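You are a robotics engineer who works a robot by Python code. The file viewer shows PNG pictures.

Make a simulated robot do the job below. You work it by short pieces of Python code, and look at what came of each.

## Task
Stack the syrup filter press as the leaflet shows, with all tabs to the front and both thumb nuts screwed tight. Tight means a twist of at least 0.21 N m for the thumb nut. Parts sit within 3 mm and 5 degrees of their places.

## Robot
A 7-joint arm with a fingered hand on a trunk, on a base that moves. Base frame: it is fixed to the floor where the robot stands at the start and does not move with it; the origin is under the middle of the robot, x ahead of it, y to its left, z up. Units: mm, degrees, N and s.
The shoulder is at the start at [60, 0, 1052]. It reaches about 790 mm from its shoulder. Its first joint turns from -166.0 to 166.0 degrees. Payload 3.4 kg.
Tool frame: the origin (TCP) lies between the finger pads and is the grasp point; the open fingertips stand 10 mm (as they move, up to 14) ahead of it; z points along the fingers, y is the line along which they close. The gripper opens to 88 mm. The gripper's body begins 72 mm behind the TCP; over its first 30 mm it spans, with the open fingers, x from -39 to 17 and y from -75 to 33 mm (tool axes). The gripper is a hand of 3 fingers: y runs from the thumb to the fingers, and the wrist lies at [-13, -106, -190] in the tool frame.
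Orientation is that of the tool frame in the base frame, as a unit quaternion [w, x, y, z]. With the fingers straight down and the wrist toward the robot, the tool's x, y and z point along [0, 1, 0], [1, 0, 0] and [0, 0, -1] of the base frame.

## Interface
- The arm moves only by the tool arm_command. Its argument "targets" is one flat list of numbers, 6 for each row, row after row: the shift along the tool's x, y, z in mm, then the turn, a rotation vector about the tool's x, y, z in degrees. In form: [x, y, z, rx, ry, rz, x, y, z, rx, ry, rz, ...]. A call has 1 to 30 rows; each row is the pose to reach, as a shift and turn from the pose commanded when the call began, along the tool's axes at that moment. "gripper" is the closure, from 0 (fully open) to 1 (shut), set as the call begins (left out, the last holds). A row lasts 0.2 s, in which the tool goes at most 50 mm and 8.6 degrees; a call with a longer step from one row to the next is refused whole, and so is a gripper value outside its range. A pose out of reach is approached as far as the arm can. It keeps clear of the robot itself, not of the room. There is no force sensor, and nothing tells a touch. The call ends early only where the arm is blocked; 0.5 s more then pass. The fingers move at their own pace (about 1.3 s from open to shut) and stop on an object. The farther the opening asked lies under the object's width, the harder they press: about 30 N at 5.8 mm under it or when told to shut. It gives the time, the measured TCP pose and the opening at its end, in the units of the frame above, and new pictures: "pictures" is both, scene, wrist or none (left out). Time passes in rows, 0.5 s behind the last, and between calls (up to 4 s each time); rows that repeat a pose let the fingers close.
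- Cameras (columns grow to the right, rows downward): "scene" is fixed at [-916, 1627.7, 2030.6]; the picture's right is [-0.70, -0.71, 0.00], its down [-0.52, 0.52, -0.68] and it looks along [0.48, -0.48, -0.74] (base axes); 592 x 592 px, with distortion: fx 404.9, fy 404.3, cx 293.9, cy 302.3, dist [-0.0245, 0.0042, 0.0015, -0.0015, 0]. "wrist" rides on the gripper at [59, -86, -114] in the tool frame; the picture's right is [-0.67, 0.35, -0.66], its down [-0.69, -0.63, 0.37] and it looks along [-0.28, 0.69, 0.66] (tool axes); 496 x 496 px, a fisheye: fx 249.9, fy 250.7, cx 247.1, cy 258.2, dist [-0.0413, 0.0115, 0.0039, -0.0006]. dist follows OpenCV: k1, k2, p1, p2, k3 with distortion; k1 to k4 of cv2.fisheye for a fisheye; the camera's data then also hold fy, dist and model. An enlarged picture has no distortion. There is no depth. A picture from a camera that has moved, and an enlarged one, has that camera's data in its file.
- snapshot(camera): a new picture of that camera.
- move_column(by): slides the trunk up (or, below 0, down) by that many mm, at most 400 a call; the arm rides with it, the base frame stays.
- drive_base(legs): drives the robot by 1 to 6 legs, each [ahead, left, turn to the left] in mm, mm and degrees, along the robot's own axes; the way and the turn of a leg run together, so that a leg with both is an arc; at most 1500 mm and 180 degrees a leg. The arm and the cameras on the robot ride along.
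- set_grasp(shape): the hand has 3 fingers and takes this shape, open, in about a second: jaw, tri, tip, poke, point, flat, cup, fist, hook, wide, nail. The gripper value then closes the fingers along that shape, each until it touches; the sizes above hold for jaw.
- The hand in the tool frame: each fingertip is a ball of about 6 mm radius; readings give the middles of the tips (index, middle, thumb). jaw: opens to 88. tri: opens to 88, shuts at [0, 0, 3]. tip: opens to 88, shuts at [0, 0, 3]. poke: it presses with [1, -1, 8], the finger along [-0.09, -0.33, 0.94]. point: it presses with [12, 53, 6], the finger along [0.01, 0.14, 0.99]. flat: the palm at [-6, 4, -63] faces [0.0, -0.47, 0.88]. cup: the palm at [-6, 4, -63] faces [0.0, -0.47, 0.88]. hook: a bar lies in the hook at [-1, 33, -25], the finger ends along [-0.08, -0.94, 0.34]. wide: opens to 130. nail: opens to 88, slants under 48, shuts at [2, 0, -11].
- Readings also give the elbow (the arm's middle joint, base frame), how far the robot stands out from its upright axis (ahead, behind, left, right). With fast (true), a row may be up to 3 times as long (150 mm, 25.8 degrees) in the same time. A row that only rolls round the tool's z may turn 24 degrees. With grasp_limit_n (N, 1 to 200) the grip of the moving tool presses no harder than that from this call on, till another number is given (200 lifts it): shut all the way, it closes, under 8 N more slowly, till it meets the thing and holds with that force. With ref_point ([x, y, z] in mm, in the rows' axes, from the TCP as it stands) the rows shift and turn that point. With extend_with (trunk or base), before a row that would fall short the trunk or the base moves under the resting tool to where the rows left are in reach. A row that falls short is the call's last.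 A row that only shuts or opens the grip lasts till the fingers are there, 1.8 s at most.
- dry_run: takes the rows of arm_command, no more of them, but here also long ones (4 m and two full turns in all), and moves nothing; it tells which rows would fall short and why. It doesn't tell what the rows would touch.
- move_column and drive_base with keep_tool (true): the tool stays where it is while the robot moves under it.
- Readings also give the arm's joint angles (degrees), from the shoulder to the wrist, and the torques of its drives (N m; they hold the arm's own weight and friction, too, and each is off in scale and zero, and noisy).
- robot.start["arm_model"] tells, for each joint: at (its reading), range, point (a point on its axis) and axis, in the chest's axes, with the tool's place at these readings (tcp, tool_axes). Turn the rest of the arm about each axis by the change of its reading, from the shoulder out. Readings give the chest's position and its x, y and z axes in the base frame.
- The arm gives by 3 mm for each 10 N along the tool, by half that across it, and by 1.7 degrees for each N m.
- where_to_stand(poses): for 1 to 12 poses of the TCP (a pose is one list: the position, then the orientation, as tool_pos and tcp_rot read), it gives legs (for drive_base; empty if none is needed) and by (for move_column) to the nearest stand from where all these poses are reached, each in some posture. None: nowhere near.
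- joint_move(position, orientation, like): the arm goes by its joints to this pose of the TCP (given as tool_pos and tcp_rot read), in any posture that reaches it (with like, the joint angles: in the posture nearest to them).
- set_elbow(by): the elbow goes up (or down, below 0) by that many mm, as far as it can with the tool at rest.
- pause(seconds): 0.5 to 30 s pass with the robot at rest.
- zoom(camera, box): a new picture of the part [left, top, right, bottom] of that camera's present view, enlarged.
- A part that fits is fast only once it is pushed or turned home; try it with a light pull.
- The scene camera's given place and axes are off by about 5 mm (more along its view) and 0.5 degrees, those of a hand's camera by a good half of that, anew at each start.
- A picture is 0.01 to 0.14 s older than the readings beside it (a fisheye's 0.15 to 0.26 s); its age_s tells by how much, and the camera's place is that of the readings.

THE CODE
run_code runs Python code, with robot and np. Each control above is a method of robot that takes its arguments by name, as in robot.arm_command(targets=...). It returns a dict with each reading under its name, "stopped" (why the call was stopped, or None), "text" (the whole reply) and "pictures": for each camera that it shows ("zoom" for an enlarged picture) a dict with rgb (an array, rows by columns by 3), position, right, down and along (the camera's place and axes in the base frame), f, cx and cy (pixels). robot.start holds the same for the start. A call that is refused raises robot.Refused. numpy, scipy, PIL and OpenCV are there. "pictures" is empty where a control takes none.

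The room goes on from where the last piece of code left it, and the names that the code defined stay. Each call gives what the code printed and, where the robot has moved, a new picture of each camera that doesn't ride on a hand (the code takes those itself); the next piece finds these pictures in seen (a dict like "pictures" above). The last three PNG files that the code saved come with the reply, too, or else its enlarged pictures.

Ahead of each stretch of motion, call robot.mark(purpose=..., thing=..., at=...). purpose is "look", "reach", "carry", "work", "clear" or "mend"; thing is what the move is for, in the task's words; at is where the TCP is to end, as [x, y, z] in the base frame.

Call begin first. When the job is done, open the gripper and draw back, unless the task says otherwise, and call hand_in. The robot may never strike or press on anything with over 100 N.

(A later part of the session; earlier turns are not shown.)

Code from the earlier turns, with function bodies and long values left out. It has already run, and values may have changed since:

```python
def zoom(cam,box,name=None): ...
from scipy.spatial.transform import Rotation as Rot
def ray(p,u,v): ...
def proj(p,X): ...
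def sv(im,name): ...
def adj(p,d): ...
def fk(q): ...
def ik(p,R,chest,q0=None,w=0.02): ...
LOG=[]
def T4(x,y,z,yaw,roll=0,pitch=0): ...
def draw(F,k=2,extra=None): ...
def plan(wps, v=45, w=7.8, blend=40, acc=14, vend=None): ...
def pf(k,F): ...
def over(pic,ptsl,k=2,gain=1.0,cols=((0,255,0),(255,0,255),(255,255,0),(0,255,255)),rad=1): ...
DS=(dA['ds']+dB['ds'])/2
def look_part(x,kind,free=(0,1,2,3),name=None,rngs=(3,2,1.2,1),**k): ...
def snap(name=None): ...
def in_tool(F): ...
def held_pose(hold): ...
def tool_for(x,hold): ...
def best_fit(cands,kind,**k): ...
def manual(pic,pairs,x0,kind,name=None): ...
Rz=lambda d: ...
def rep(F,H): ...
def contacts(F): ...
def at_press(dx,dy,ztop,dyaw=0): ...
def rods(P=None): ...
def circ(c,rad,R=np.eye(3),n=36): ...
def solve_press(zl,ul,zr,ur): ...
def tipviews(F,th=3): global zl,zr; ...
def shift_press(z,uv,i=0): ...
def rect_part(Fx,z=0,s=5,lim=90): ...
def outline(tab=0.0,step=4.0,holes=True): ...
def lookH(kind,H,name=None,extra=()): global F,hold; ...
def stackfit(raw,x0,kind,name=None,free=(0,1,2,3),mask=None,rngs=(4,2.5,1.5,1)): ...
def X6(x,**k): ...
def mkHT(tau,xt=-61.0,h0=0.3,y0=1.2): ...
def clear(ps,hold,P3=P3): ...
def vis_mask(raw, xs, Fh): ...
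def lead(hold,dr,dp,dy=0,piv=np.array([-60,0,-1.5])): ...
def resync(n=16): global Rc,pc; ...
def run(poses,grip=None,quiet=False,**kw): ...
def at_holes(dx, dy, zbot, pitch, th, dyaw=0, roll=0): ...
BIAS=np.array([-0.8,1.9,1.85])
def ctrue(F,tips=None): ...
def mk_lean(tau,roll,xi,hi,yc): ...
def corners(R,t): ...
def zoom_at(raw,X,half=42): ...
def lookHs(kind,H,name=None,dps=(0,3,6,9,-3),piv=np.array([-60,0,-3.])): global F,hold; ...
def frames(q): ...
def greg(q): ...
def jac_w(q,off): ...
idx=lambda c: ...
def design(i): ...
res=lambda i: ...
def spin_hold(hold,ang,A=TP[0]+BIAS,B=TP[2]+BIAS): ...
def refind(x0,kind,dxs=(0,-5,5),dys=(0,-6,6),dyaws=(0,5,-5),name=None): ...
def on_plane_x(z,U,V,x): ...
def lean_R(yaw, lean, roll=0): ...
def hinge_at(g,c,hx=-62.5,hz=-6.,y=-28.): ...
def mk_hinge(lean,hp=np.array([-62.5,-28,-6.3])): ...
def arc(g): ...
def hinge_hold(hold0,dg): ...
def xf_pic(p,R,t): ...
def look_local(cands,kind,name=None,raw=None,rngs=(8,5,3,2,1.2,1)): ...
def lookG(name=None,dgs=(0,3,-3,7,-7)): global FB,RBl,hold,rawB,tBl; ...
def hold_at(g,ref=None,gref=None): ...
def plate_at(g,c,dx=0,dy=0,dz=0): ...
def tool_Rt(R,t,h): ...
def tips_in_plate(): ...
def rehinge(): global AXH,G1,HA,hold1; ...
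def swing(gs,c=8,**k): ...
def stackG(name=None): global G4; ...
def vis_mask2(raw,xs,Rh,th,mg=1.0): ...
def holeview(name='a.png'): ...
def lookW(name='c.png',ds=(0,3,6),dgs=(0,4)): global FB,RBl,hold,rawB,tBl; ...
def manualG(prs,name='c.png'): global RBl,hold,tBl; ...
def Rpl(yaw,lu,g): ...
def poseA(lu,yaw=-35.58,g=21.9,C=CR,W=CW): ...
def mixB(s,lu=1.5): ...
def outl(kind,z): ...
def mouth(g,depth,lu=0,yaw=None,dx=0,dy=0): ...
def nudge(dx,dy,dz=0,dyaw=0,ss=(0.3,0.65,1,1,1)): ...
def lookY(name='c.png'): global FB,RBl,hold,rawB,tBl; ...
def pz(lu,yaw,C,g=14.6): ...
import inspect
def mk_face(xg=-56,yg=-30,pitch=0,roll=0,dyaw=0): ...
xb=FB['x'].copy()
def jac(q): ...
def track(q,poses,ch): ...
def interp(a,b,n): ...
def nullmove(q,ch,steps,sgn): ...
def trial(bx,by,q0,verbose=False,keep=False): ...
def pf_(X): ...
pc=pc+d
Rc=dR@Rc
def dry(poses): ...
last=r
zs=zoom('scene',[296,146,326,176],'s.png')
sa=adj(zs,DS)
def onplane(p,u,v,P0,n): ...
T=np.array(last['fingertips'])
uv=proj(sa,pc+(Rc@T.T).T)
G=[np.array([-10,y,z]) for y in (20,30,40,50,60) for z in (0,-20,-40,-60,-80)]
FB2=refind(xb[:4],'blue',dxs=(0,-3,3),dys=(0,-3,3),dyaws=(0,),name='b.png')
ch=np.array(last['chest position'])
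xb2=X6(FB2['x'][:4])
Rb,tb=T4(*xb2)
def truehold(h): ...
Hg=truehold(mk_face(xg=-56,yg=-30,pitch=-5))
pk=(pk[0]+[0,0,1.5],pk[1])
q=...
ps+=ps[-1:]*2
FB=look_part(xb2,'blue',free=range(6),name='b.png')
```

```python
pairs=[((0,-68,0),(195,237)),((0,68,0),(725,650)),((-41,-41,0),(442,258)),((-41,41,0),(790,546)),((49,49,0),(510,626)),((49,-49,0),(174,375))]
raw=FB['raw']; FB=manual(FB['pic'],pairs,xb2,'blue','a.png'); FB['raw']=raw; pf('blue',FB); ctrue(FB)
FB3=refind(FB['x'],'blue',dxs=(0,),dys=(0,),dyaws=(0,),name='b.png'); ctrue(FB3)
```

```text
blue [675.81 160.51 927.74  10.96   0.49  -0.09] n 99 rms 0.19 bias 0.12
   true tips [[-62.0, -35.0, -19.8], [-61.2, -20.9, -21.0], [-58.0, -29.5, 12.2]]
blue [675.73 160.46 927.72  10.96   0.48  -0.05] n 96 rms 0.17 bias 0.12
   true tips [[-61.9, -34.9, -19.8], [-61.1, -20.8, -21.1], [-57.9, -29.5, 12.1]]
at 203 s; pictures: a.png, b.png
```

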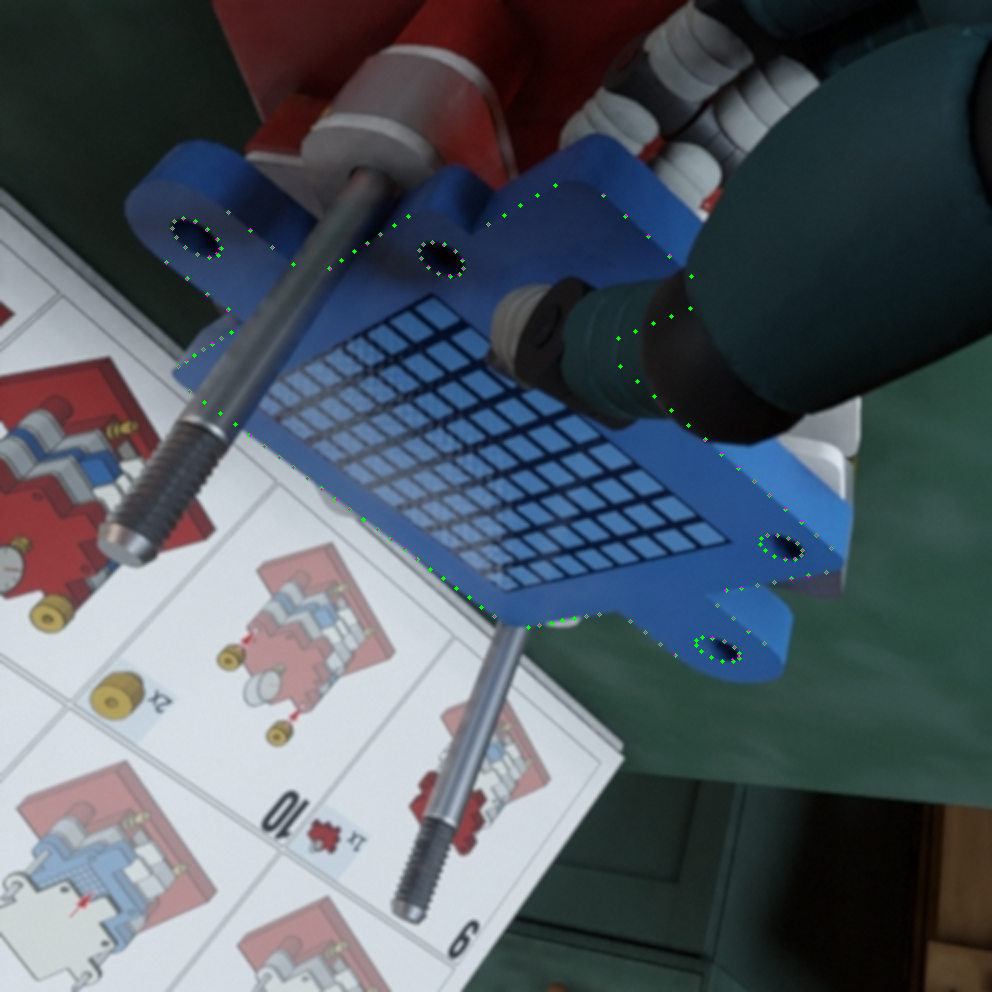

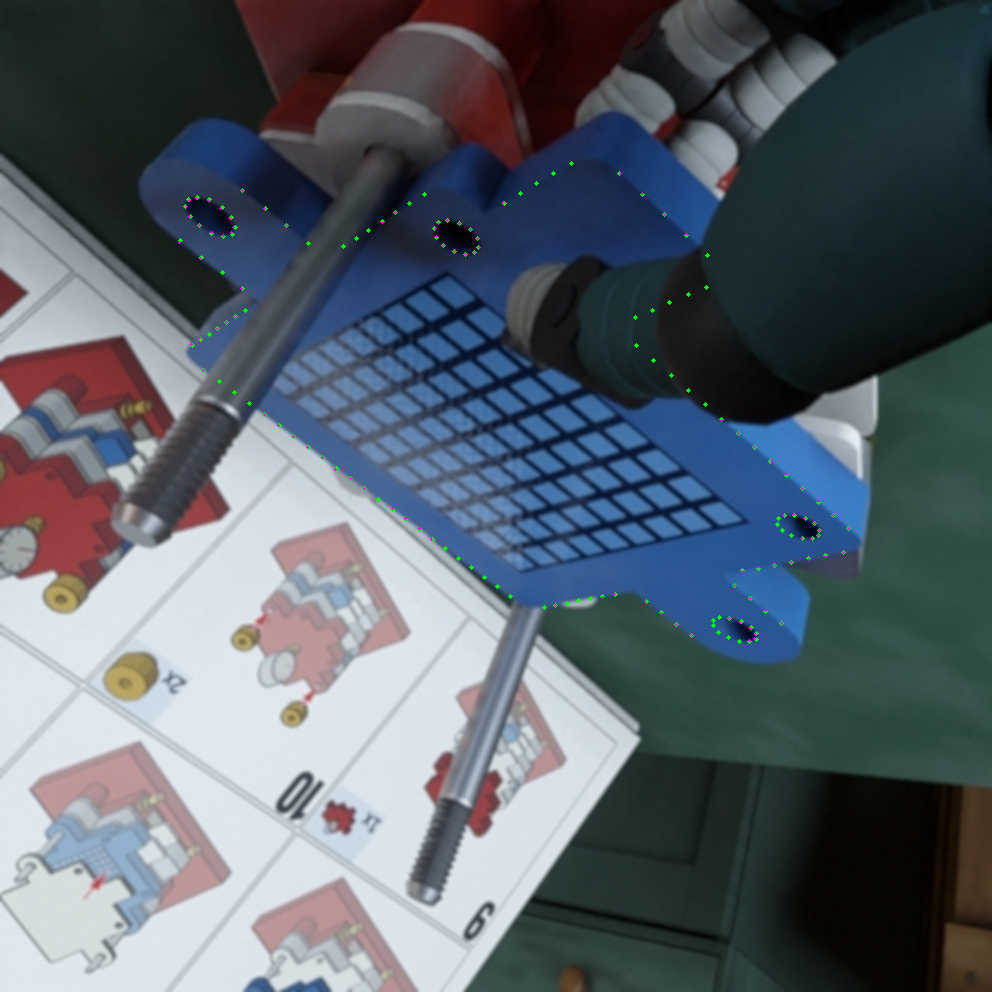

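```python
Rb,tb=T4(*FB3['x'])
p=pc+Rb@np.array([4.0,-1.8,0])+[0,0,-0.5]
robot.mark(purpose='mend',thing='blue plate',at=[float(v) for v in p])
run([(p,Rc)]*2,quiet=True)
r=run([(pc,Rc)]*3,grip=1.0,grasp_limit_n=7)
r=run([(pc,Rc)]*3,grip=1.0,grasp_limit_n=30)
FB=refind(FB3['x'],'blue',dxs=(0,-2,2),dys=(0,-2,2),dyaws=(0,),name='b.png'); ctrue(FB); hold=in_tool(FB); rep(FB,mk_face())
zoom('scene',[280,138,316,174],'s.png')
```

```text
t 205.5 pos [620.8, 116.9, 922.9] yaw -165.89 z-axis [0.9834, 0.1607, -0.0848] grip 0.1 stop None
   tips [[4.6, 5.4, 4.0], [-8.4, 6.3, 3.6], [0.3, -6.2, 3.6]] q [-65.6, 33.4, -23.3, 122.1, 55.5, -20.4, 160.9] tq [0.39, -8.3, -1.17, -5.12, -0.3, -1.31, -0.04]
   meas-cmd [-1.29 -0.21 -1.59] [-0.38 -0.2  -0.08] rows 3
t 206.4 pos [621.0, 116.8, 924.7] yaw -165.99 z-axis [0.9825, 0.1648, -0.0868] grip 0.1 stop None
   tips [[4.6, 5.4, 4.0], [-9.2, 6.8, 4.3], [0.1, -4.3, 2.5]] q [-65.6, 33.5, -23.3, 121.9, 55.5, -20.2, 160.8] tq [0.81, -7.16, -1.27, -2.92, 0.0, -0.52, -0.03]
   meas-cmd [-1.09 -0.31  0.21] [-0.38 -0.08  0.16] rows 3
blue [684.48 158.46 926.72   7.28   0.46   0.11] n 114 rms 0.17 bias 0.12
   true tips [[-61.8, -36.8, -9.8], [-62.1, -23.0, -11.4], [-62.6, -32.2, -0.1]]
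   in tool [-30.62  -8.18  67.85] rot vs wanted (roll,pitch,yaw) [ 0.56 -4.9  -2.09]
at 206 s; pictures: scene, b.png, s.png
```

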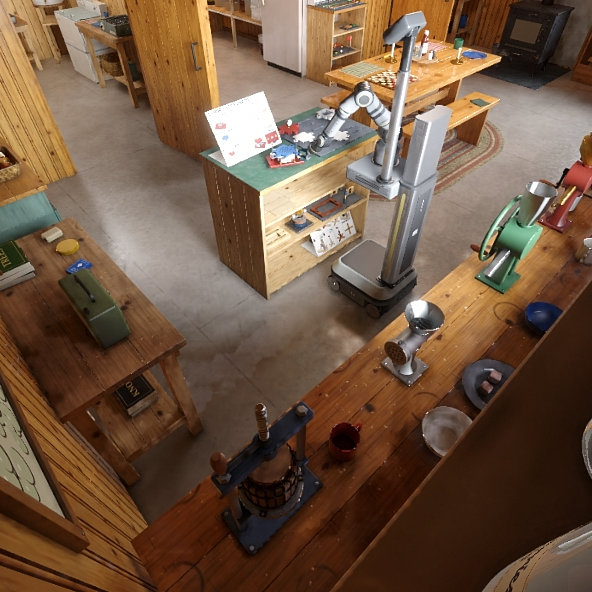

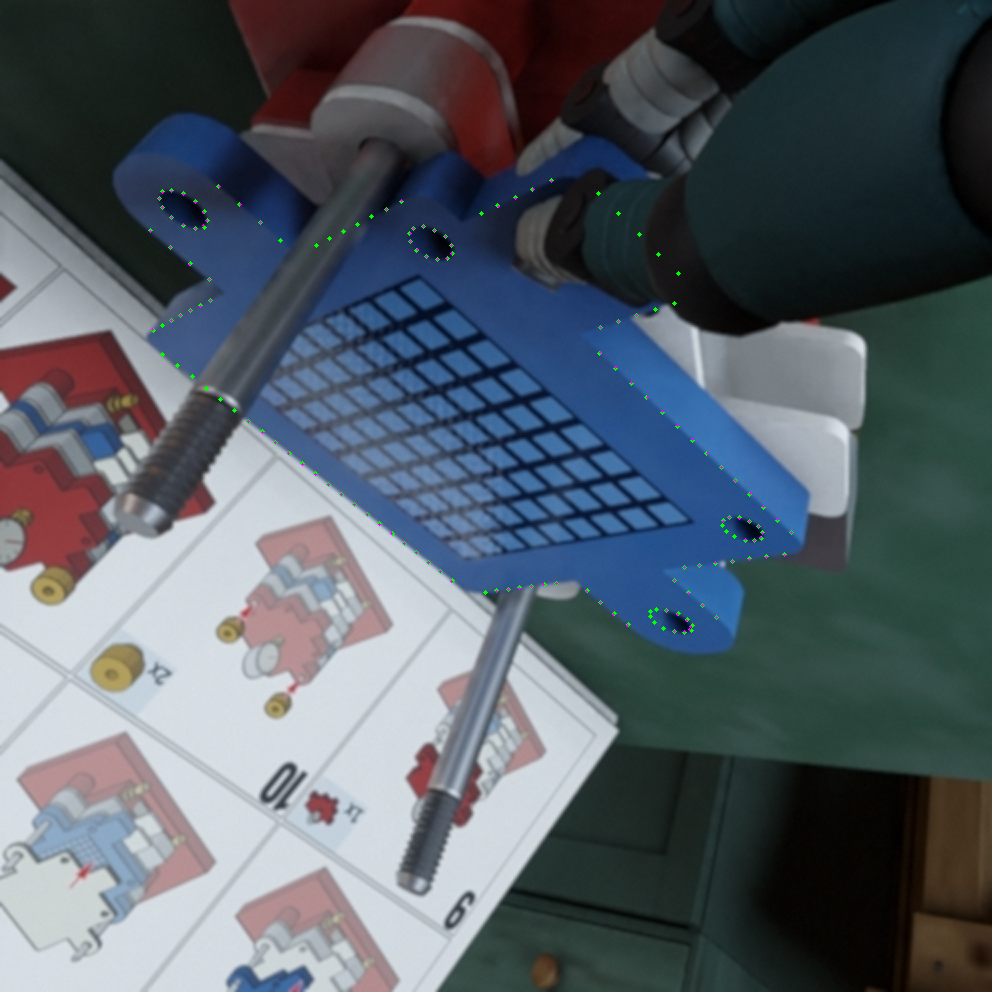

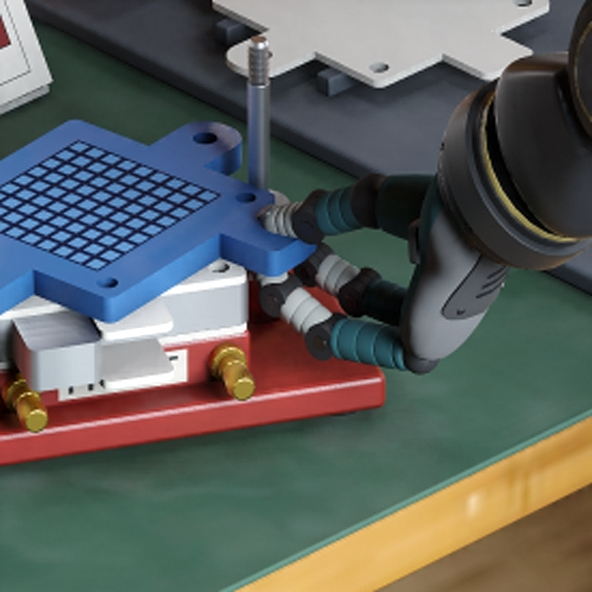

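```python
raw=snap('w.png')
z=zoom_at(raw,(pc+Rc@np.array([0,0,-8.]))[None],half=45)
T=np.array(last['fingertips']); R,t=T4(*FB['x'])
tabp=np.array([[x,y,zz] for x,y in [(-76,-42),(-76,-14),(-50,-42),(-50,-14)] for zz in (0,-10)])
sv(over(z,[proj(z,pc+(Rc@(T+BIAS).T).T),proj(z,(R@tabp.T).T+t)],gain=1.5,rad=3),'a.png')
zoom('scene',[290,148,310,168],'s.png')
for r in LOG[-4:]: print(r['clock'],r['grip_width'],r['fingertips'],r['tool_pos'],r['joint torques'])
print(LOG[-1]['text'])
```

```text
203.3 20.5 [[4.9, 15.2, 2.8], [-9.2, 16.3, 3.3], [-0.4, -17.0, 3.8]] [616.6, 117.6, 924.2] [0.19, -7.22, -0.92, -3.65, -0.2, -0.49, -0.05]
203.9 20.5 [[4.9, 15.2, 2.8], [-9.2, 16.3, 3.3], [-0.4, -17.0, 3.8]] [621.2, 116.4, 922.7] [0.18, -7.33, -0.58, -3.74, -0.2, -0.51, -0.03]
205.5 0.1 [[4.6, 5.4, 4.0], [-8.4, 6.3, 3.6], [0.3, -6.2, 3.6]] [620.8, 116.9, 922.9] [0.39, -8.3, -1.17, -5.12, -0.3, -1.31, -0.04]
206.4 0.1 [[4.6, 5.4, 4.0], [-9.2, 6.8, 4.3], [0.1, -4.3, 2.5]] [621.0, 116.8, 924.7] [0.81, -7.16, -1.27, -2.92, 0.0, -0.52, -0.03]
clock: 206.4
tool_pos: [621.0, 116.8, 924.7]
tcp_rot: [-0.514, 0.564, -0.474, 0.438]
grip_width: 0.1
shape: jaw
fingertips: [[4.6, 5.4, 4.0], [-9.2, 6.8, 4.3], [0.1, -4.3, 2.5]]
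joint angles: [-65.6, 33.5, -23.3, 121.9, 55.5, -20.2, 160.8]
joint torques: [0.81, -7.16, -1.27, -2.92, 0.0, -0.52, -0.03]
elbow: [281.4, 17.6, 1302.1]
joints allow a turn about the tool's z of: [10.0, -200.0]
trunk travel left (down, up): [-574.0, 16.0]
robot x, y, heading: [140.5, -131.2, -0.3]
stands out: [495.0, 271.0, 284.0, 253.0]
chest position: [138.9, -130.4, 1101.6]
chest axes: [[1.0, -0.0015, 0.0005], [0.0015, 1.0, -0.0012], [-0.0005, 0.0012, 1.0]]
at 206 s; pictures: w.png, a.png, s.png
```

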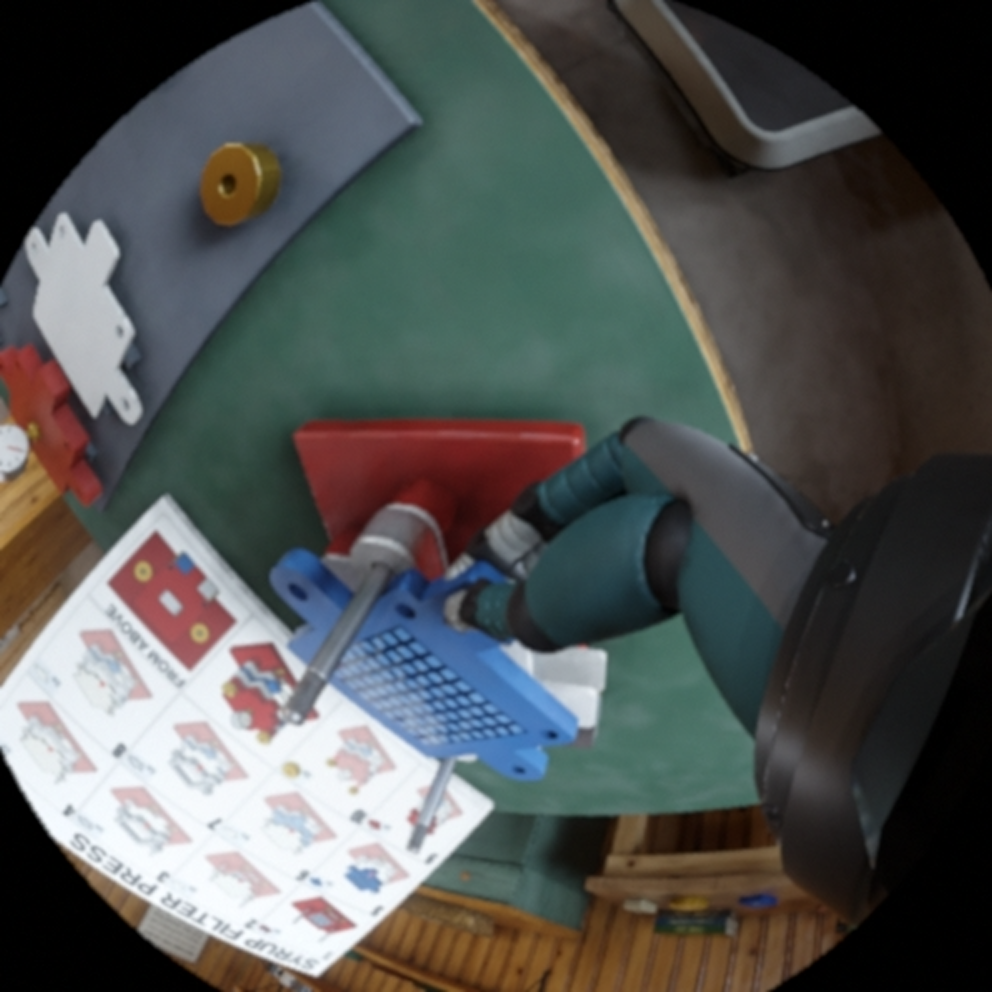

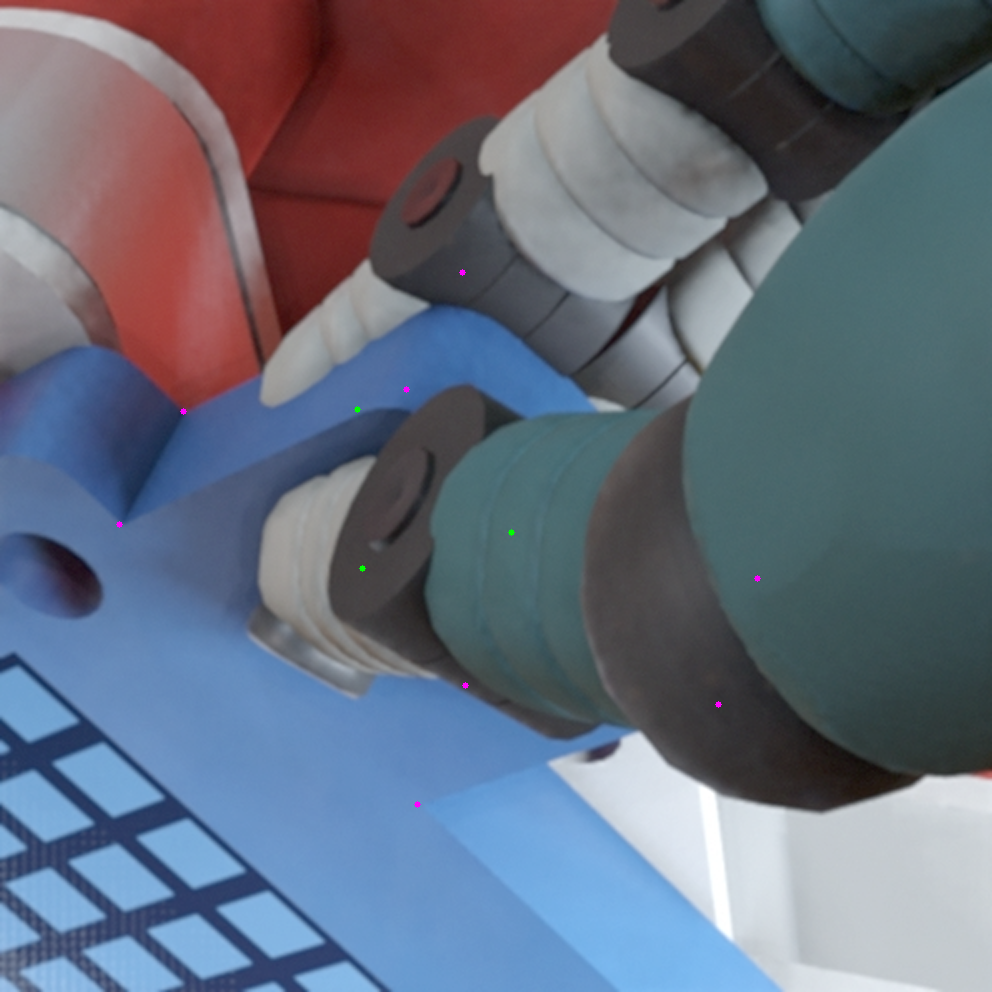

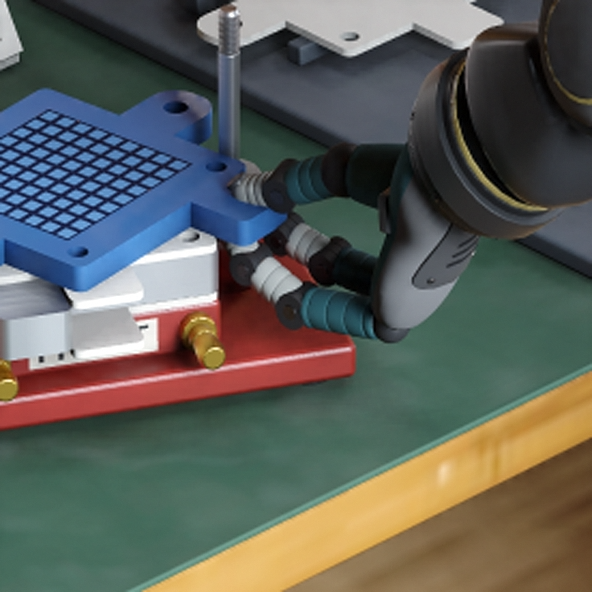

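```python
for r in LOG[-32:-6]: print(r['clock'],r['shape'],r['grip_width'],r['fingertips'])
p=pc+[0,0,5]
robot.mark(purpose='mend',thing='blue plate',at=[float(v) for v in p])
r=run([(pc+[0,0,2.5],Rc),(p,Rc),(p,Rc),(p,Rc)])
x0=FB['x'].copy()
FB=best_fit([x0,np.array(held_pose(hold)),X6(x0,z=x0[2]+2.5,pitch=2.5)],'blue'); pf('blue',FB); ctrue(FB); sv(draw(FB),'b.png')
zoom('scene',[276,134,316,174],'s.png')
```

```text
150.4 wide 60.5 [[3.7, 26.1, 3.4], [-9.5, 33.7, 2.8], [0.2, -37.7, 3.5]]
154.7 wide 38.9 [[4.9, 25.0, 3.4], [-9.1, 25.2, 3.0], [0.1, -27.1, 2.7]]
155.8 wide 38.9 [[4.9, 25.0, 3.4], [-9.1, 25.2, 3.0], [0.1, -27.1, 2.7]]
156.3 wide 38.9 [[4.9, 25.0, 3.4], [-9.1, 25.2, 3.0], [0.1, -27.1, 2.7]]
157.8 wide 24.2 [[6.0, 17.2, 2.6], [-10.3, 17.2, 2.9], [-0.1, -17.8, 2.0]]
158.4 wide 21.6 [[6.2, 15.8, 2.9], [-9.2, 17.1, 2.7], [-0.1, -17.8, 2.0]]
159.6 wide 21.5 [[4.9, 17.2, 3.8], [-9.2, 17.1, 2.7], [-0.1, -17.8, 2.0]]
161.1 wide 21.0 [[4.1, 17.2, 3.3], [-9.6, 17.2, 3.5], [-0.1, -17.8, 2.0]]
163.0 wide 19.9 [[5.2, 17.4, 2.8], [-9.8, 15.9, 2.6], [-0.1, -17.5, 1.9]]
164.2 wide 18.1 [[1.9, 16.2, 3.0], [-8.6, 14.9, 3.6], [-0.1, -17.5, 1.9]]
166.0 wide 9.5 [[3.3, 1.9, 0.6], [-9.2, 7.9, 1.8], [-3.2, 1.4, -3.4]]
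168.9 tip 38.3 [[-0.1, 25.2, 4.0], [-7.2, -2.7, -40.2], [-0.3, -26.5, 2.9]]
169.9 tip 38.3 [[-0.1, 25.2, 4.0], [-7.2, -2.7, -40.2], [-0.3, -26.5, 2.9]]
170.5 tip 38.3 [[-0.1, 25.2, 4.0], [-7.2, -2.7, -40.2], [-0.3, -26.5, 2.9]]
172.1 tip 21.7 [[0.0, 16.2, 3.5], [-6.5, -2.5, -45.3], [0.2, -18.3, 2.0]]
173.9 tip 21.5 [[0.0, 16.2, 3.5], [-6.8, -2.3, -49.7], [0.2, -18.3, 2.0]]
176.1 tip 20.9 [[0.0, 16.2, 3.5], [-6.8, -2.3, -49.7], [-0.3, -18.4, 2.7]]
182.0 tip 21.1 [[3.9, 17.0, 3.2], [-6.9, -1.9, -49.7], [0.5, -18.4, 2.3]]
184.0 tip 21.6 [[5.6, 15.8, 4.1], [-6.9, -1.9, -49.7], [1.6, -18.0, 1.5]]
185.7 tip 21.3 [[5.6, 15.8, 4.1], [-6.9, -1.9, -49.7], [4.4, -19.7, 3.0]]
187.2 tip 20.0 [[-0.5, 16.0, 3.9], [-6.9, -1.9, -49.7], [4.4, -19.7, 3.0]]
188.5 tip 20.0 [[-0.5, 16.0, 3.9], [-6.9, -1.9, -49.7], [4.0, -19.1, 3.4]]
190.2 tip 20.0 [[-0.5, 16.0, 3.9], [-6.9, -1.9, -49.7], [1.7, -17.8, 2.7]]
191.7 tip 20.4 [[-0.5, 16.0, 3.9], [-6.9, -1.9, -49.7], [-0.8, -18.5, 3.4]]
192.8 tip 20.8 [[1.4, 16.3, 3.0], [-6.9, -1.9, -49.7], [-2.1, -19.2, 2.1]]
195.0 tip 0.0 [[1.1, 3.2, 3.7], [-7.3, -3.3, -42.0], [-1.5, -3.0, 1.7]]
t 207.3 pos [621.8, 116.7, 929.2] yaw -165.96 z-axis [0.9826, 0.1616, -0.0918] grip 0.1 stop None
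   tips [[4.6, 5.4, 4.0], [-9.3, 7.2, 5.4], [0.1, -4.3, 2.5]] q [-63.7, 31.8, -21.5, 122.1, 58.2, -20.3, 156.6] tq [0.57, -8.69, -1.88, -4.29, -0.01, -1.41, -0.01]
   meas-cmd [-0.29 -0.41 -0.29] [-0.47  0.2  -0.01] rows 4
blue [686.   159.15 929.5    7.54   0.47   2.08] n 113 rms 0.18 bias 0.12
   true tips [[-63.2, -37.0, -9.8], [-62.4, -23.1, -11.8], [-64.4, -32.4, -0.1]]
at 207 s; pictures: scene, b.png, s.png
```

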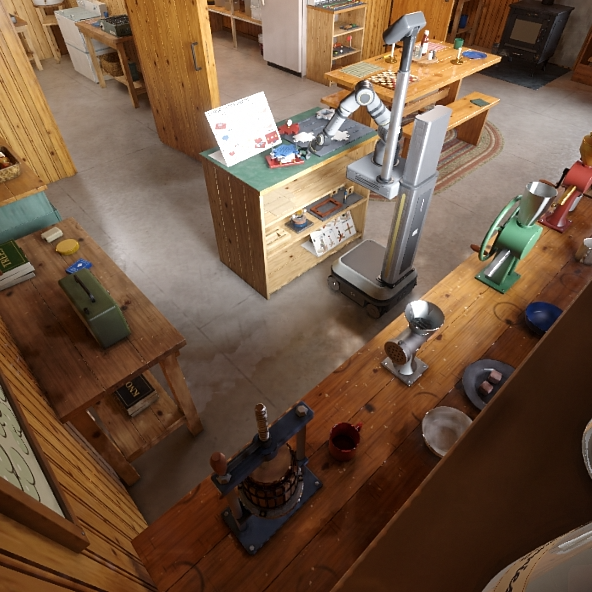

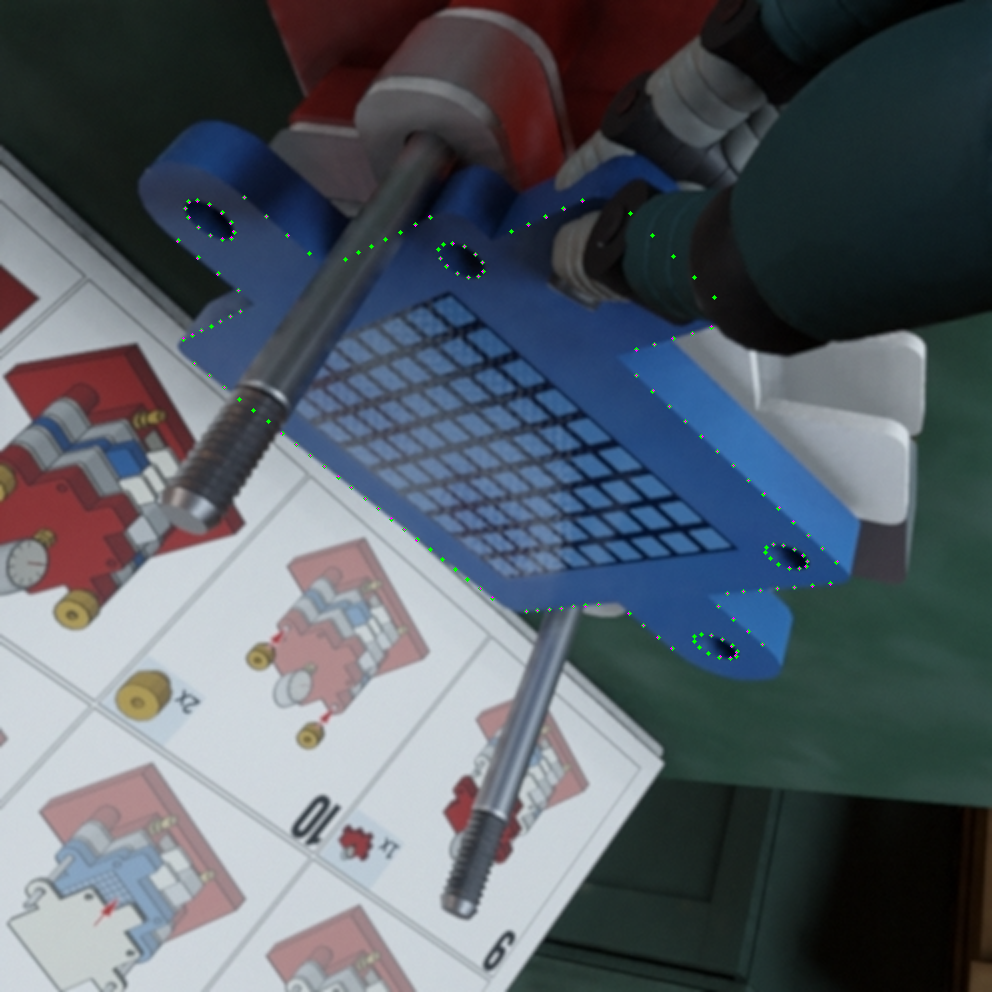

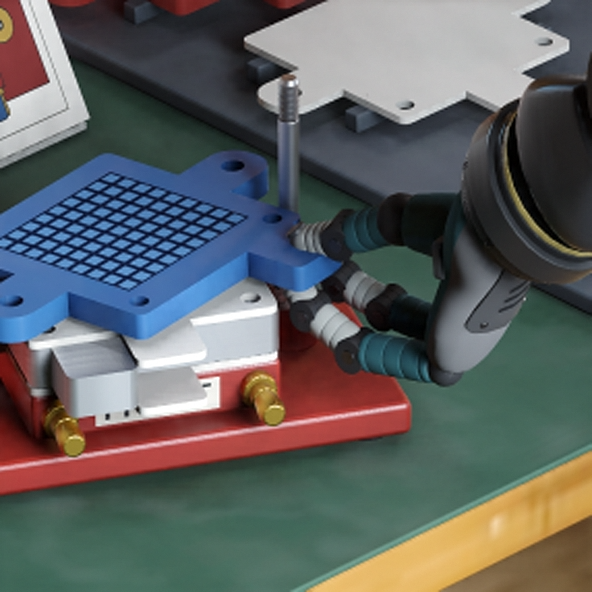

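```python
for r in LOG[:-32]: print(r['clock'],r['shape'],r['grip_width'],r['fingertips'],np.round(r['tool_pos']))
```

```text
6.8 jaw 43.0 [[5.0, 28.0, 3.2], [-9.6, 28.3, 2.9], [-0.5, -27.5, 1.9]] [ 869. -283.  915.]
8.1 jaw 43.0 [[5.0, 28.0, 3.2], [-9.6, 28.3, 2.9], [-0.5, -27.5, 1.9]] [ 869. -282.  880.]
9.0 jaw 25.5 [[5.2, 17.6, 4.4], [-8.4, 17.9, 2.7], [-0.3, -20.2, 2.5]] [ 869. -280.  880.]
10.7 jaw 5.2 [[3.9, 4.0, 2.0], [-8.1, 2.9, 1.5], [0.2, -2.0, -1.2]] [ 868. -280.  925.]
12.6 jaw 1.6 [[6.5, 2.2, 2.0], [-8.9, 2.0, 0.7], [0.5, -0.6, -0.9]] [ 868. -271.  924.]
14.3 jaw 4.9 [[5.2, 8.3, 2.9], [-8.7, 7.7, 3.3], [-1.6, -8.2, 2.1]] [ 868. -298.  908.]
15.5 jaw 11.1 [[4.3, 11.1, 3.3], [-9.6, 11.4, 3.5], [0.0, -10.6, 1.9]] [ 868. -292.  894.]
16.5 jaw 18.4 [[4.8, 14.2, 2.6], [-8.6, 13.4, 2.8], [0.2, -14.4, 1.8]] [ 865. -293.  881.]
17.0 jaw 23.6 [[4.8, 17.7, 3.0], [-9.1, 16.3, 3.5], [0.1, -17.9, 1.7]] [ 864. -293.  881.]
17.7 jaw 34.6 [[4.8, 23.0, 2.7], [-9.5, 23.5, 3.8], [0.3, -23.2, 2.2]] [ 865. -293.  881.]
19.2 jaw 38.2 [[4.7, 25.3, 3.1], [-9.0, 25.4, 2.9], [-0.3, -24.7, 2.7]] [ 867. -297.  889.]
20.3 jaw 24.2 [[4.8, 18.0, 2.6], [-9.0, 18.9, 3.1], [-0.2, -19.9, 3.0]] [ 868. -298.  888.]
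22.0 jaw 24.2 [[4.8, 18.0, 2.6], [-8.5, 17.6, 2.6], [0.1, -19.9, 1.8]] [ 869. -297.  894.]
25.4 jaw 23.8 [[4.8, 18.0, 2.6], [-8.5, 17.6, 2.6], [-0.2, -19.5, 3.7]] [ 867. -282.  881.]
26.7 jaw 39.8 [[4.8, 26.2, 3.3], [-9.5, 26.8, 2.7], [0.2, -28.0, 3.1]] [ 867. -281.  881.]
30.3 jaw 39.8 [[4.8, 26.2, 3.3], [-9.5, 26.8, 2.7], [0.2, -28.0, 3.1]] [ 930. -259.  915.]
32.6 wide 107.4 [[5.0, 57.3, -1.9], [-10.0, 58.5, -2.0], [0.0, -56.7, -3.8]] [ 930. -261.  892.]
33.8 wide 114.2 [[5.1, 63.3, -6.6], [-9.7, 63.0, -5.1], [-0.2, -63.1, -6.2]] [ 931. -259.  874.]
35.4 wide 101.8 [[5.3, 56.4, -1.3], [-9.3, 51.1, 2.3], [-0.8, -61.1, -3.4]] [ 931. -258.  877.]
36.4 wide 94.2 [[5.0, 52.3, 2.1], [-8.7, 51.8, 3.3], [1.3, -56.1, -0.8]] [ 931. -258.  880.]
39.2 wide 72.6 [[5.1, 32.8, 5.6], [-8.8, 35.8, 3.1], [-0.1, -37.6, 4.2]] [ 930. -259.  890.]
41.8 wide 0.0 [[4.4, 3.9, 4.3], [-8.9, 2.7, 2.6], [-0.3, -6.4, 3.3]] [ 931. -259.  898.]
43.1 wide 112.9 [[5.3, 62.7, -5.3], [-9.2, 62.2, -4.8], [1.5, -63.8, -6.2]] [ 931. -259.  898.]
44.6 wide 112.9 [[5.3, 62.7, -5.3], [-9.2, 62.2, -4.8], [1.5, -63.8, -6.2]] [ 929. -260.  876.]
45.8 wide 91.4 [[4.7, 53.2, 1.3], [-9.3, 52.7, 2.2], [-0.4, -56.6, -2.0]] [ 929. -259.  878.]
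47.8 wide 91.4 [[5.5, 52.2, 1.7], [-10.0, 53.0, 1.7], [0.2, -56.5, -0.5]] [ 931. -257.  885.]
52.8 wide 85.9 [[4.9, 45.4, 3.3], [-9.3, 52.5, 1.6], [-0.2, -49.1, 2.4]] [ 931. -258.  886.]
56.2 wide 87.2 [[5.0, 47.6, 2.9], [-9.2, 49.5, 3.0], [-0.3, -49.9, 0.7]] [ 874. -282.  911.]
58.7 jaw 37.1 [[5.6, 22.4, 2.9], [-9.1, 24.4, 2.3], [0.2, -22.8, 2.2]] [ 875. -284.  894.]
59.8 jaw 40.3 [[4.7, 25.8, 2.8], [-8.5, 26.6, 3.5], [0.1, -27.2, 2.7]] [ 875. -281.  880.]
61.6 jaw 14.9 [[4.7, 19.4, 4.1], [-8.7, 14.9, 3.7], [-0.4, -18.2, 3.7]] [ 876. -284.  880.]
63.0 jaw 36.6 [[5.3, 23.8, 2.8], [-10.0, 24.4, 3.1], [0.0, -25.6, 1.5]] [ 874. -284.  879.]
63.9 jaw 36.6 [[5.3, 23.8, 2.8], [-10.0, 24.4, 3.1], [0.0, -25.6, 1.5]] [ 877. -284.  882.]
65.4 jaw 21.8 [[6.4, 17.2, 3.8], [-8.2, 16.6, 4.2], [0.3, -20.2, 2.9]] [ 876. -283.  883.]
66.3 jaw 22.9 [[6.4, 17.2, 3.8], [-8.2, 16.6, 4.2], [0.3, -20.3, 1.9]] [ 878. -284.  888.]
67.2 jaw 22.1 [[4.5, 16.2, 3.1], [-9.9, 16.9, 3.4], [0.3, -19.1, 3.1]] [ 878. -284.  888.]
68.1 jaw 22.1 [[4.5, 16.2, 3.1], [-9.9, 16.9, 3.4], [0.3, -19.1, 3.1]] [ 877. -285.  896.]
74.5 jaw 21.4 [[5.2, 17.1, 4.3], [-9.6, 16.8, 2.8], [1.8, -18.6, 3.1]] [ 602.  200. 1000.]
75.8 jaw 21.4 [[5.2, 17.1, 4.3], [-9.6, 16.8, 2.8], [1.8, -18.6, 3.1]] [627. 189. 992.]
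76.9 jaw 21.3 [[5.2, 17.1, 4.3], [-9.6, 16.8, 2.8], [0.4, -18.7, 2.7]] [628. 189. 982.]
79.0 jaw 21.3 [[5.2, 17.1, 4.3], [-8.9, 17.1, 3.8], [0.4, -18.7, 2.7]] [627. 190. 903.]
79.5 jaw 21.3 [[5.2, 17.1, 4.3], [-8.9, 17.1, 3.8], [0.4, -18.7, 2.7]] [627. 190. 901.]
81.1 jaw 36.2 [[4.8, 24.0, 4.4], [-9.1, 25.2, 3.3], [0.4, -26.2, 3.1]] [625. 190. 900.]
86.8 jaw 32.6 [[4.9, 23.7, 4.0], [-8.8, 23.2, 4.1], [0.6, -23.8, 2.5]] [ 752. -278.  912.]
88.4 jaw 32.6 [[4.9, 23.7, 4.0], [-8.8, 23.2, 4.1], [0.6, -23.8, 2.5]] [ 753. -276.  888.]
89.7 jaw 9.3 [[6.5, 8.4, 3.8], [-9.0, 9.6, 3.2], [0.8, -15.0, 3.0]] [ 754. -276.  889.]
91.1 jaw 6.4 [[4.8, 7.9, 3.6], [-8.4, 9.8, 3.0], [-0.3, -13.4, 2.5]] [ 753. -276.  898.]
92.7 jaw 6.0 [[4.8, 7.9, 3.6], [-10.1, 9.9, 2.5], [0.5, -14.4, 1.2]] [ 751. -276.  911.]
98.0 jaw 6.3 [[5.2, 8.8, 4.2], [-9.3, 9.6, 4.2], [0.5, -14.4, 1.2]] [ 648.  180. 1013.]
98.8 jaw 6.2 [[4.9, 7.3, 3.4], [-9.3, 9.6, 4.2], [0.5, -14.4, 1.2]] [ 651.  178. 1000.]
100.0 jaw 6.2 [[4.9, 7.3, 3.4], [-9.3, 9.6, 4.2], [0.5, -14.4, 1.2]] [650. 179. 990.]
102.2 jaw 5.1 [[4.7, 6.4, 4.7], [-7.9, 8.0, 3.1], [-0.3, -11.0, 1.0]] [651. 180. 914.]
103.6 jaw 39.2 [[5.5, 26.5, 4.0], [-8.9, 25.6, 2.9], [0.1, -24.9, 3.0]] [652. 179. 913.]
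108.7 jaw 39.3 [[5.5, 26.5, 4.0], [-8.9, 25.6, 2.9], [0.2, -25.7, 4.0]] [ 729. -450.  903.]
109.9 jaw 39.3 [[5.5, 26.5, 4.0], [-8.9, 25.6, 2.9], [0.2, -25.7, 4.0]] [ 729. -445.  883.]
110.6 jaw 32.9 [[5.2, 19.4, 2.5], [-9.1, 23.3, 2.9], [0.2, -19.1, 2.6]] [ 728. -448.  882.]
112.4 jaw 24.2 [[4.0, 16.2, 3.3], [-9.2, 18.0, 2.3], [0.2, -19.1, 2.6]] [ 728. -450.  882.]
113.2 jaw 24.1 [[5.1, 18.4, 2.4], [-9.2, 18.0, 2.3], [0.2, -19.1, 2.6]] [ 727. -448.  886.]
114.3 jaw 21.5 [[5.1, 16.9, 4.5], [-9.3, 17.2, 3.0], [0.6, -19.6, 3.2]] [ 728. -449.  888.]
115.5 jaw 21.5 [[5.1, 16.9, 4.5], [-9.3, 17.2, 3.0], [0.6, -19.6, 3.2]] [ 725. -449.  913.]
121.6 jaw 0.1 [[4.1, 4.6, 3.4], [-8.8, 1.3, 1.9], [-1.6, -3.1, 2.0]] [ 606.  200. 1000.]
123.6 jaw 37.5 [[4.6, 25.0, 3.0], [-10.2, 25.4, 2.3], [-0.5, -25.0, 2.3]] [537.  93. 902.]
125.0 jaw 37.5 [[4.6, 25.0, 3.0], [-10.2, 25.4, 2.3], [0.5, -26.0, 2.2]] [550.  94. 878.]
126.5 jaw 21.9 [[5.1, 15.6, 4.3], [-9.6, 17.8, 3.4], [0.2, -21.3, 3.1]] [552.  92. 880.]
127.7 jaw 19.7 [[4.6, 15.4, 3.6], [-9.2, 16.2, 2.3], [-0.2, -20.2, 2.9]] [554.  91. 882.]
128.9 jaw 19.5 [[4.6, 15.4, 3.6], [-9.2, 16.2, 2.3], [1.5, -19.9, 2.7]] [546.  82. 901.]
132.5 jaw 19.8 [[5.8, 15.9, 4.3], [-9.6, 15.6, 3.0], [-0.3, -18.9, 1.8]] [ 608.  195. 1001.]
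133.4 jaw 19.8 [[5.8, 15.9, 4.3], [-9.6, 15.6, 3.0], [-0.3, -18.9, 1.8]] [630. 191. 995.]
134.5 jaw 19.2 [[5.8, 15.9, 4.3], [-10.1, 14.0, 2.9], [-0.3, -18.9, 1.8]] [628. 186. 986.]
135.7 jaw 19.4 [[5.8, 15.9, 4.3], [-10.1, 14.0, 2.9], [-0.3, -18.9, 1.8]] [631. 189. 979.]
137.1 jaw 20.0 [[4.6, 16.6, 4.1], [-9.0, 13.9, 3.1], [0.4, -19.7, 1.9]] [629. 186. 953.]
138.3 jaw 20.1 [[5.5, 14.5, 4.1], [-9.0, 13.9, 3.1], [0.4, -20.2, 2.1]] [629. 187. 927.]
145.4 wide 112.1 [[5.1, 60.6, -4.1], [-9.8, 61.9, -3.8], [-0.5, -61.8, -4.5]] [ 654. -450.  907.]
146.3 wide 112.1 [[5.1, 60.6, -4.1], [-9.8, 61.9, -3.8], [-0.5, -61.8, -4.5]] [ 655. -447.  884.]
147.0 wide 112.1 [[5.1, 60.6, -4.1], [-9.8, 61.9, -3.8], [-0.5, -61.8, -4.5]] [ 655. -447.  880.]
148.8 wide 93.6 [[5.3, 51.8, 0.7], [-8.8, 49.5, 2.7], [0.6, -57.7, -0.7]] [ 654. -447.  882.]
150.4 wide 60.5 [[3.7, 26.1, 3.4], [-9.5, 33.7, 2.8], [0.2, -37.7, 3.5]] [ 655. -448.  898.]
at 207 s; pictures: none, as the robot has not moved
```

```python
hold=in_tool(FB); Rb=Rz(FB['x'][3])
def pitched(R,ax,deg): return Rot.from_rotvec(np.radians(deg)*np.array(ax)).as_matrix()@R
p=pc+[0,0,12]+Rb@np.array([-3,1.5,0]); R=pitched(Rc,Rb[:,1],-7)
robot.mark(purpose='mend',thing='blue plate',at=[float(v) for v in p])
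ps=plan([(p,R,5)]); ps+=ps[-1:]*2; r=run(ps)
x0=np.array(held_pose(hold))
FB=best_fit([np.array(held_pose(lead(hold,dr,dp,piv=np.array([-63,-30,-5])))) for dp in (0,4,8,12,15) for dr in (0,-3)],'blue'); pf('blue',FB); ctrue(FB); rep(FB,mk_face()); sv(draw(FB),'b.png')
zoom('scene',[272,130,316,174],'s.png')
```

```text
t 209.6 pos [618.6, 117.7, 940.7] yaw -7.93 z-axis [0.9856, 0.1665, 0.0303] grip 0.1 stop None
   tips [[6.0, 5.1, 4.2], [-9.3, 7.2, 5.4], [0.1, -4.3, 2.5]] q [-63.1, 32.1, -18.5, 124.5, 51.9, -30.3, 163.8] tq [-0.27, -8.37, -0.95, -4.56, -0.21, -1.42, -0.04]
   meas-cmd [-0.32 -0.5  -0.79] [-0.36  0.2   0.19] rows 11
blue [683.4  159.31 946.38   6.56  -1.17  -2.31] n 116 rms 0.18 bias 0.12
   true tips [[-62.6, -38.2, -9.9], [-62.2, -22.8, -11.7], [-64.6, -32.6, -0.4]]
   in tool [-30.03  -2.56  70.46] rot vs wanted (roll,pitch,yaw) [-1.05 -0.28 -2.83]
at 210 s; pictures: scene, b.png, s.png
```

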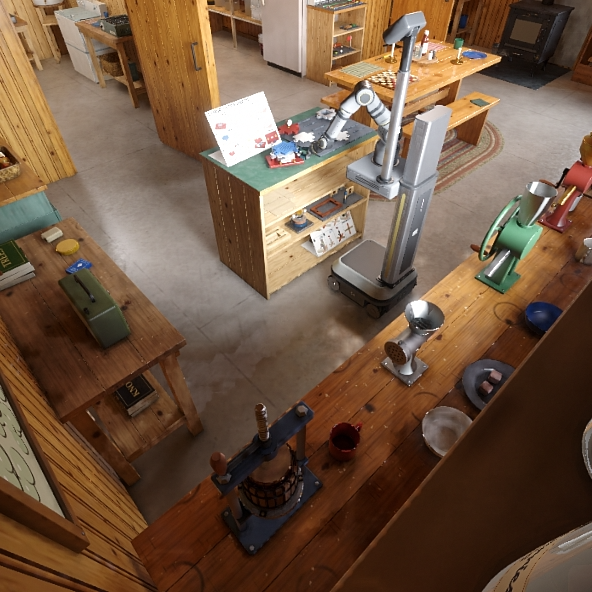

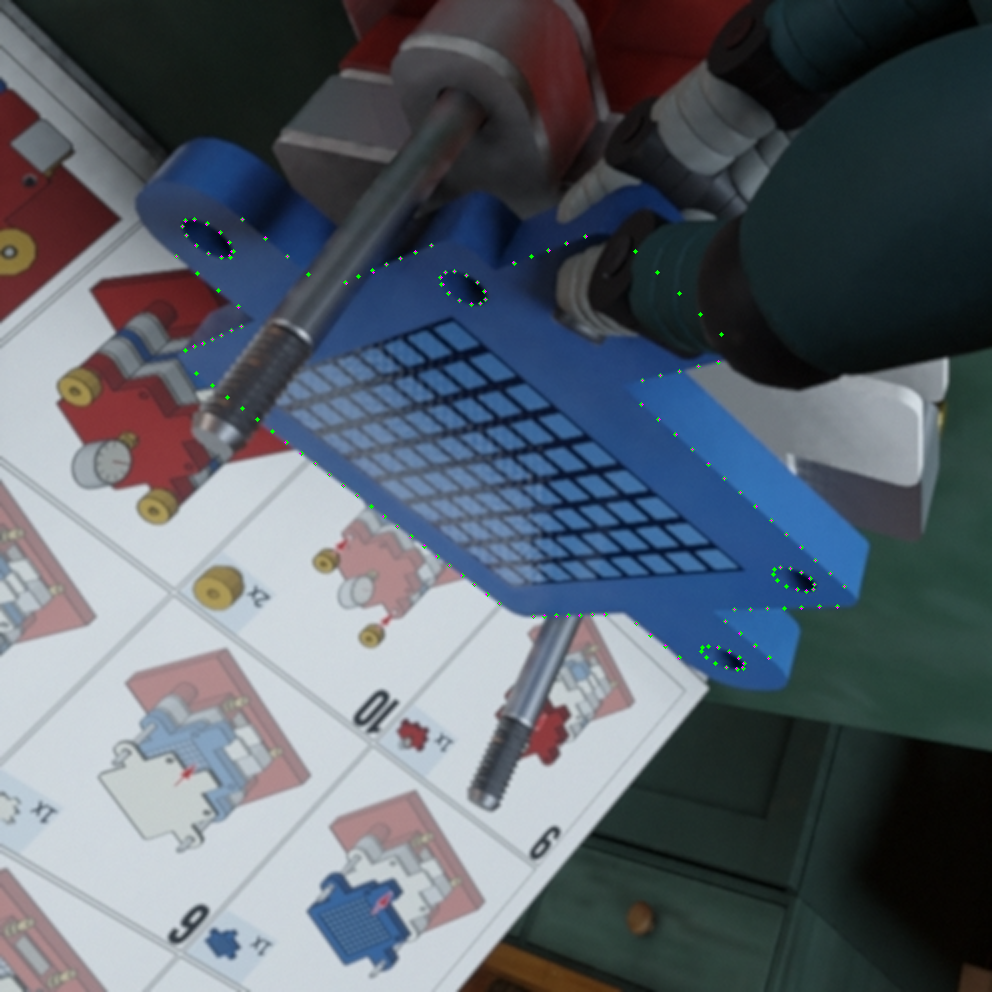

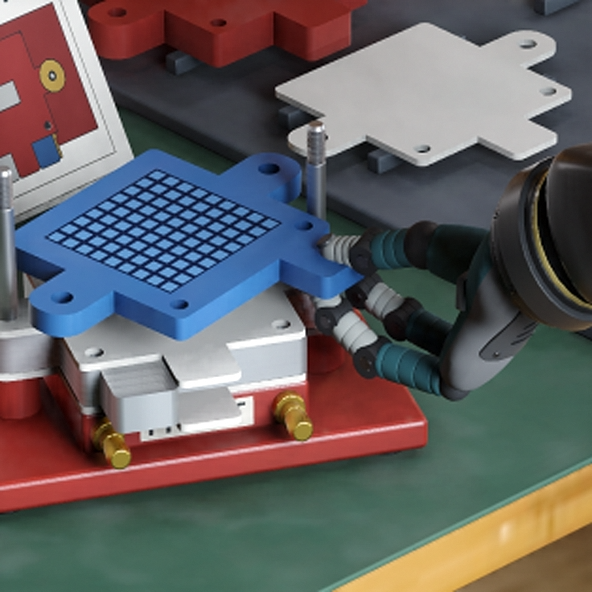

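```python
hold=in_tool(FB); raw=FB['raw']; RD=rods(); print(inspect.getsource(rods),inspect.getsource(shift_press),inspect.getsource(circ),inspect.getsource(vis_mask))
ims=[]
for c in RD:
    z=zoom_at(raw,c[None]-[0,0,8],half=26)
    ims.append(over(z,[proj(z,circ(c,3)),proj(z,circ(c-[0,0,20],4))],gain=1.2))
sv(np.hstack(ims),'a.png')
R,t=T4(*FB['x'])
for c in RD: print(((c-t)@R).round(1))
```

```text
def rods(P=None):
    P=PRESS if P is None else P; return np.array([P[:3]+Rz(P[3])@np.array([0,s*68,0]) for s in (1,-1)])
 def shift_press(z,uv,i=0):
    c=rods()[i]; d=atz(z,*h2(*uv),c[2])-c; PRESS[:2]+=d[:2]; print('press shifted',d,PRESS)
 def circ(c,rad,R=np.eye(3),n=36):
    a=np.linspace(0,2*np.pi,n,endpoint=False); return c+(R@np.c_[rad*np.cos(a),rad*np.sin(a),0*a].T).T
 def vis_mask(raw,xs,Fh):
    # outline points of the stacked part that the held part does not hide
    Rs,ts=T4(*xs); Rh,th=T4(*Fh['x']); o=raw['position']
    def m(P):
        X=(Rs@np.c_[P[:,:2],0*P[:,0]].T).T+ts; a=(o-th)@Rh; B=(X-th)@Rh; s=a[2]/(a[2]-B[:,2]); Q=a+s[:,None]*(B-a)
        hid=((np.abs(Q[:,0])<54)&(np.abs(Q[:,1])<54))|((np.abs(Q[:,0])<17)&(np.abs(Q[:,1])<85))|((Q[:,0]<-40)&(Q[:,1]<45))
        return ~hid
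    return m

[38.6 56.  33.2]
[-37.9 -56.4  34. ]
at 210 s; pictures: a.png
```

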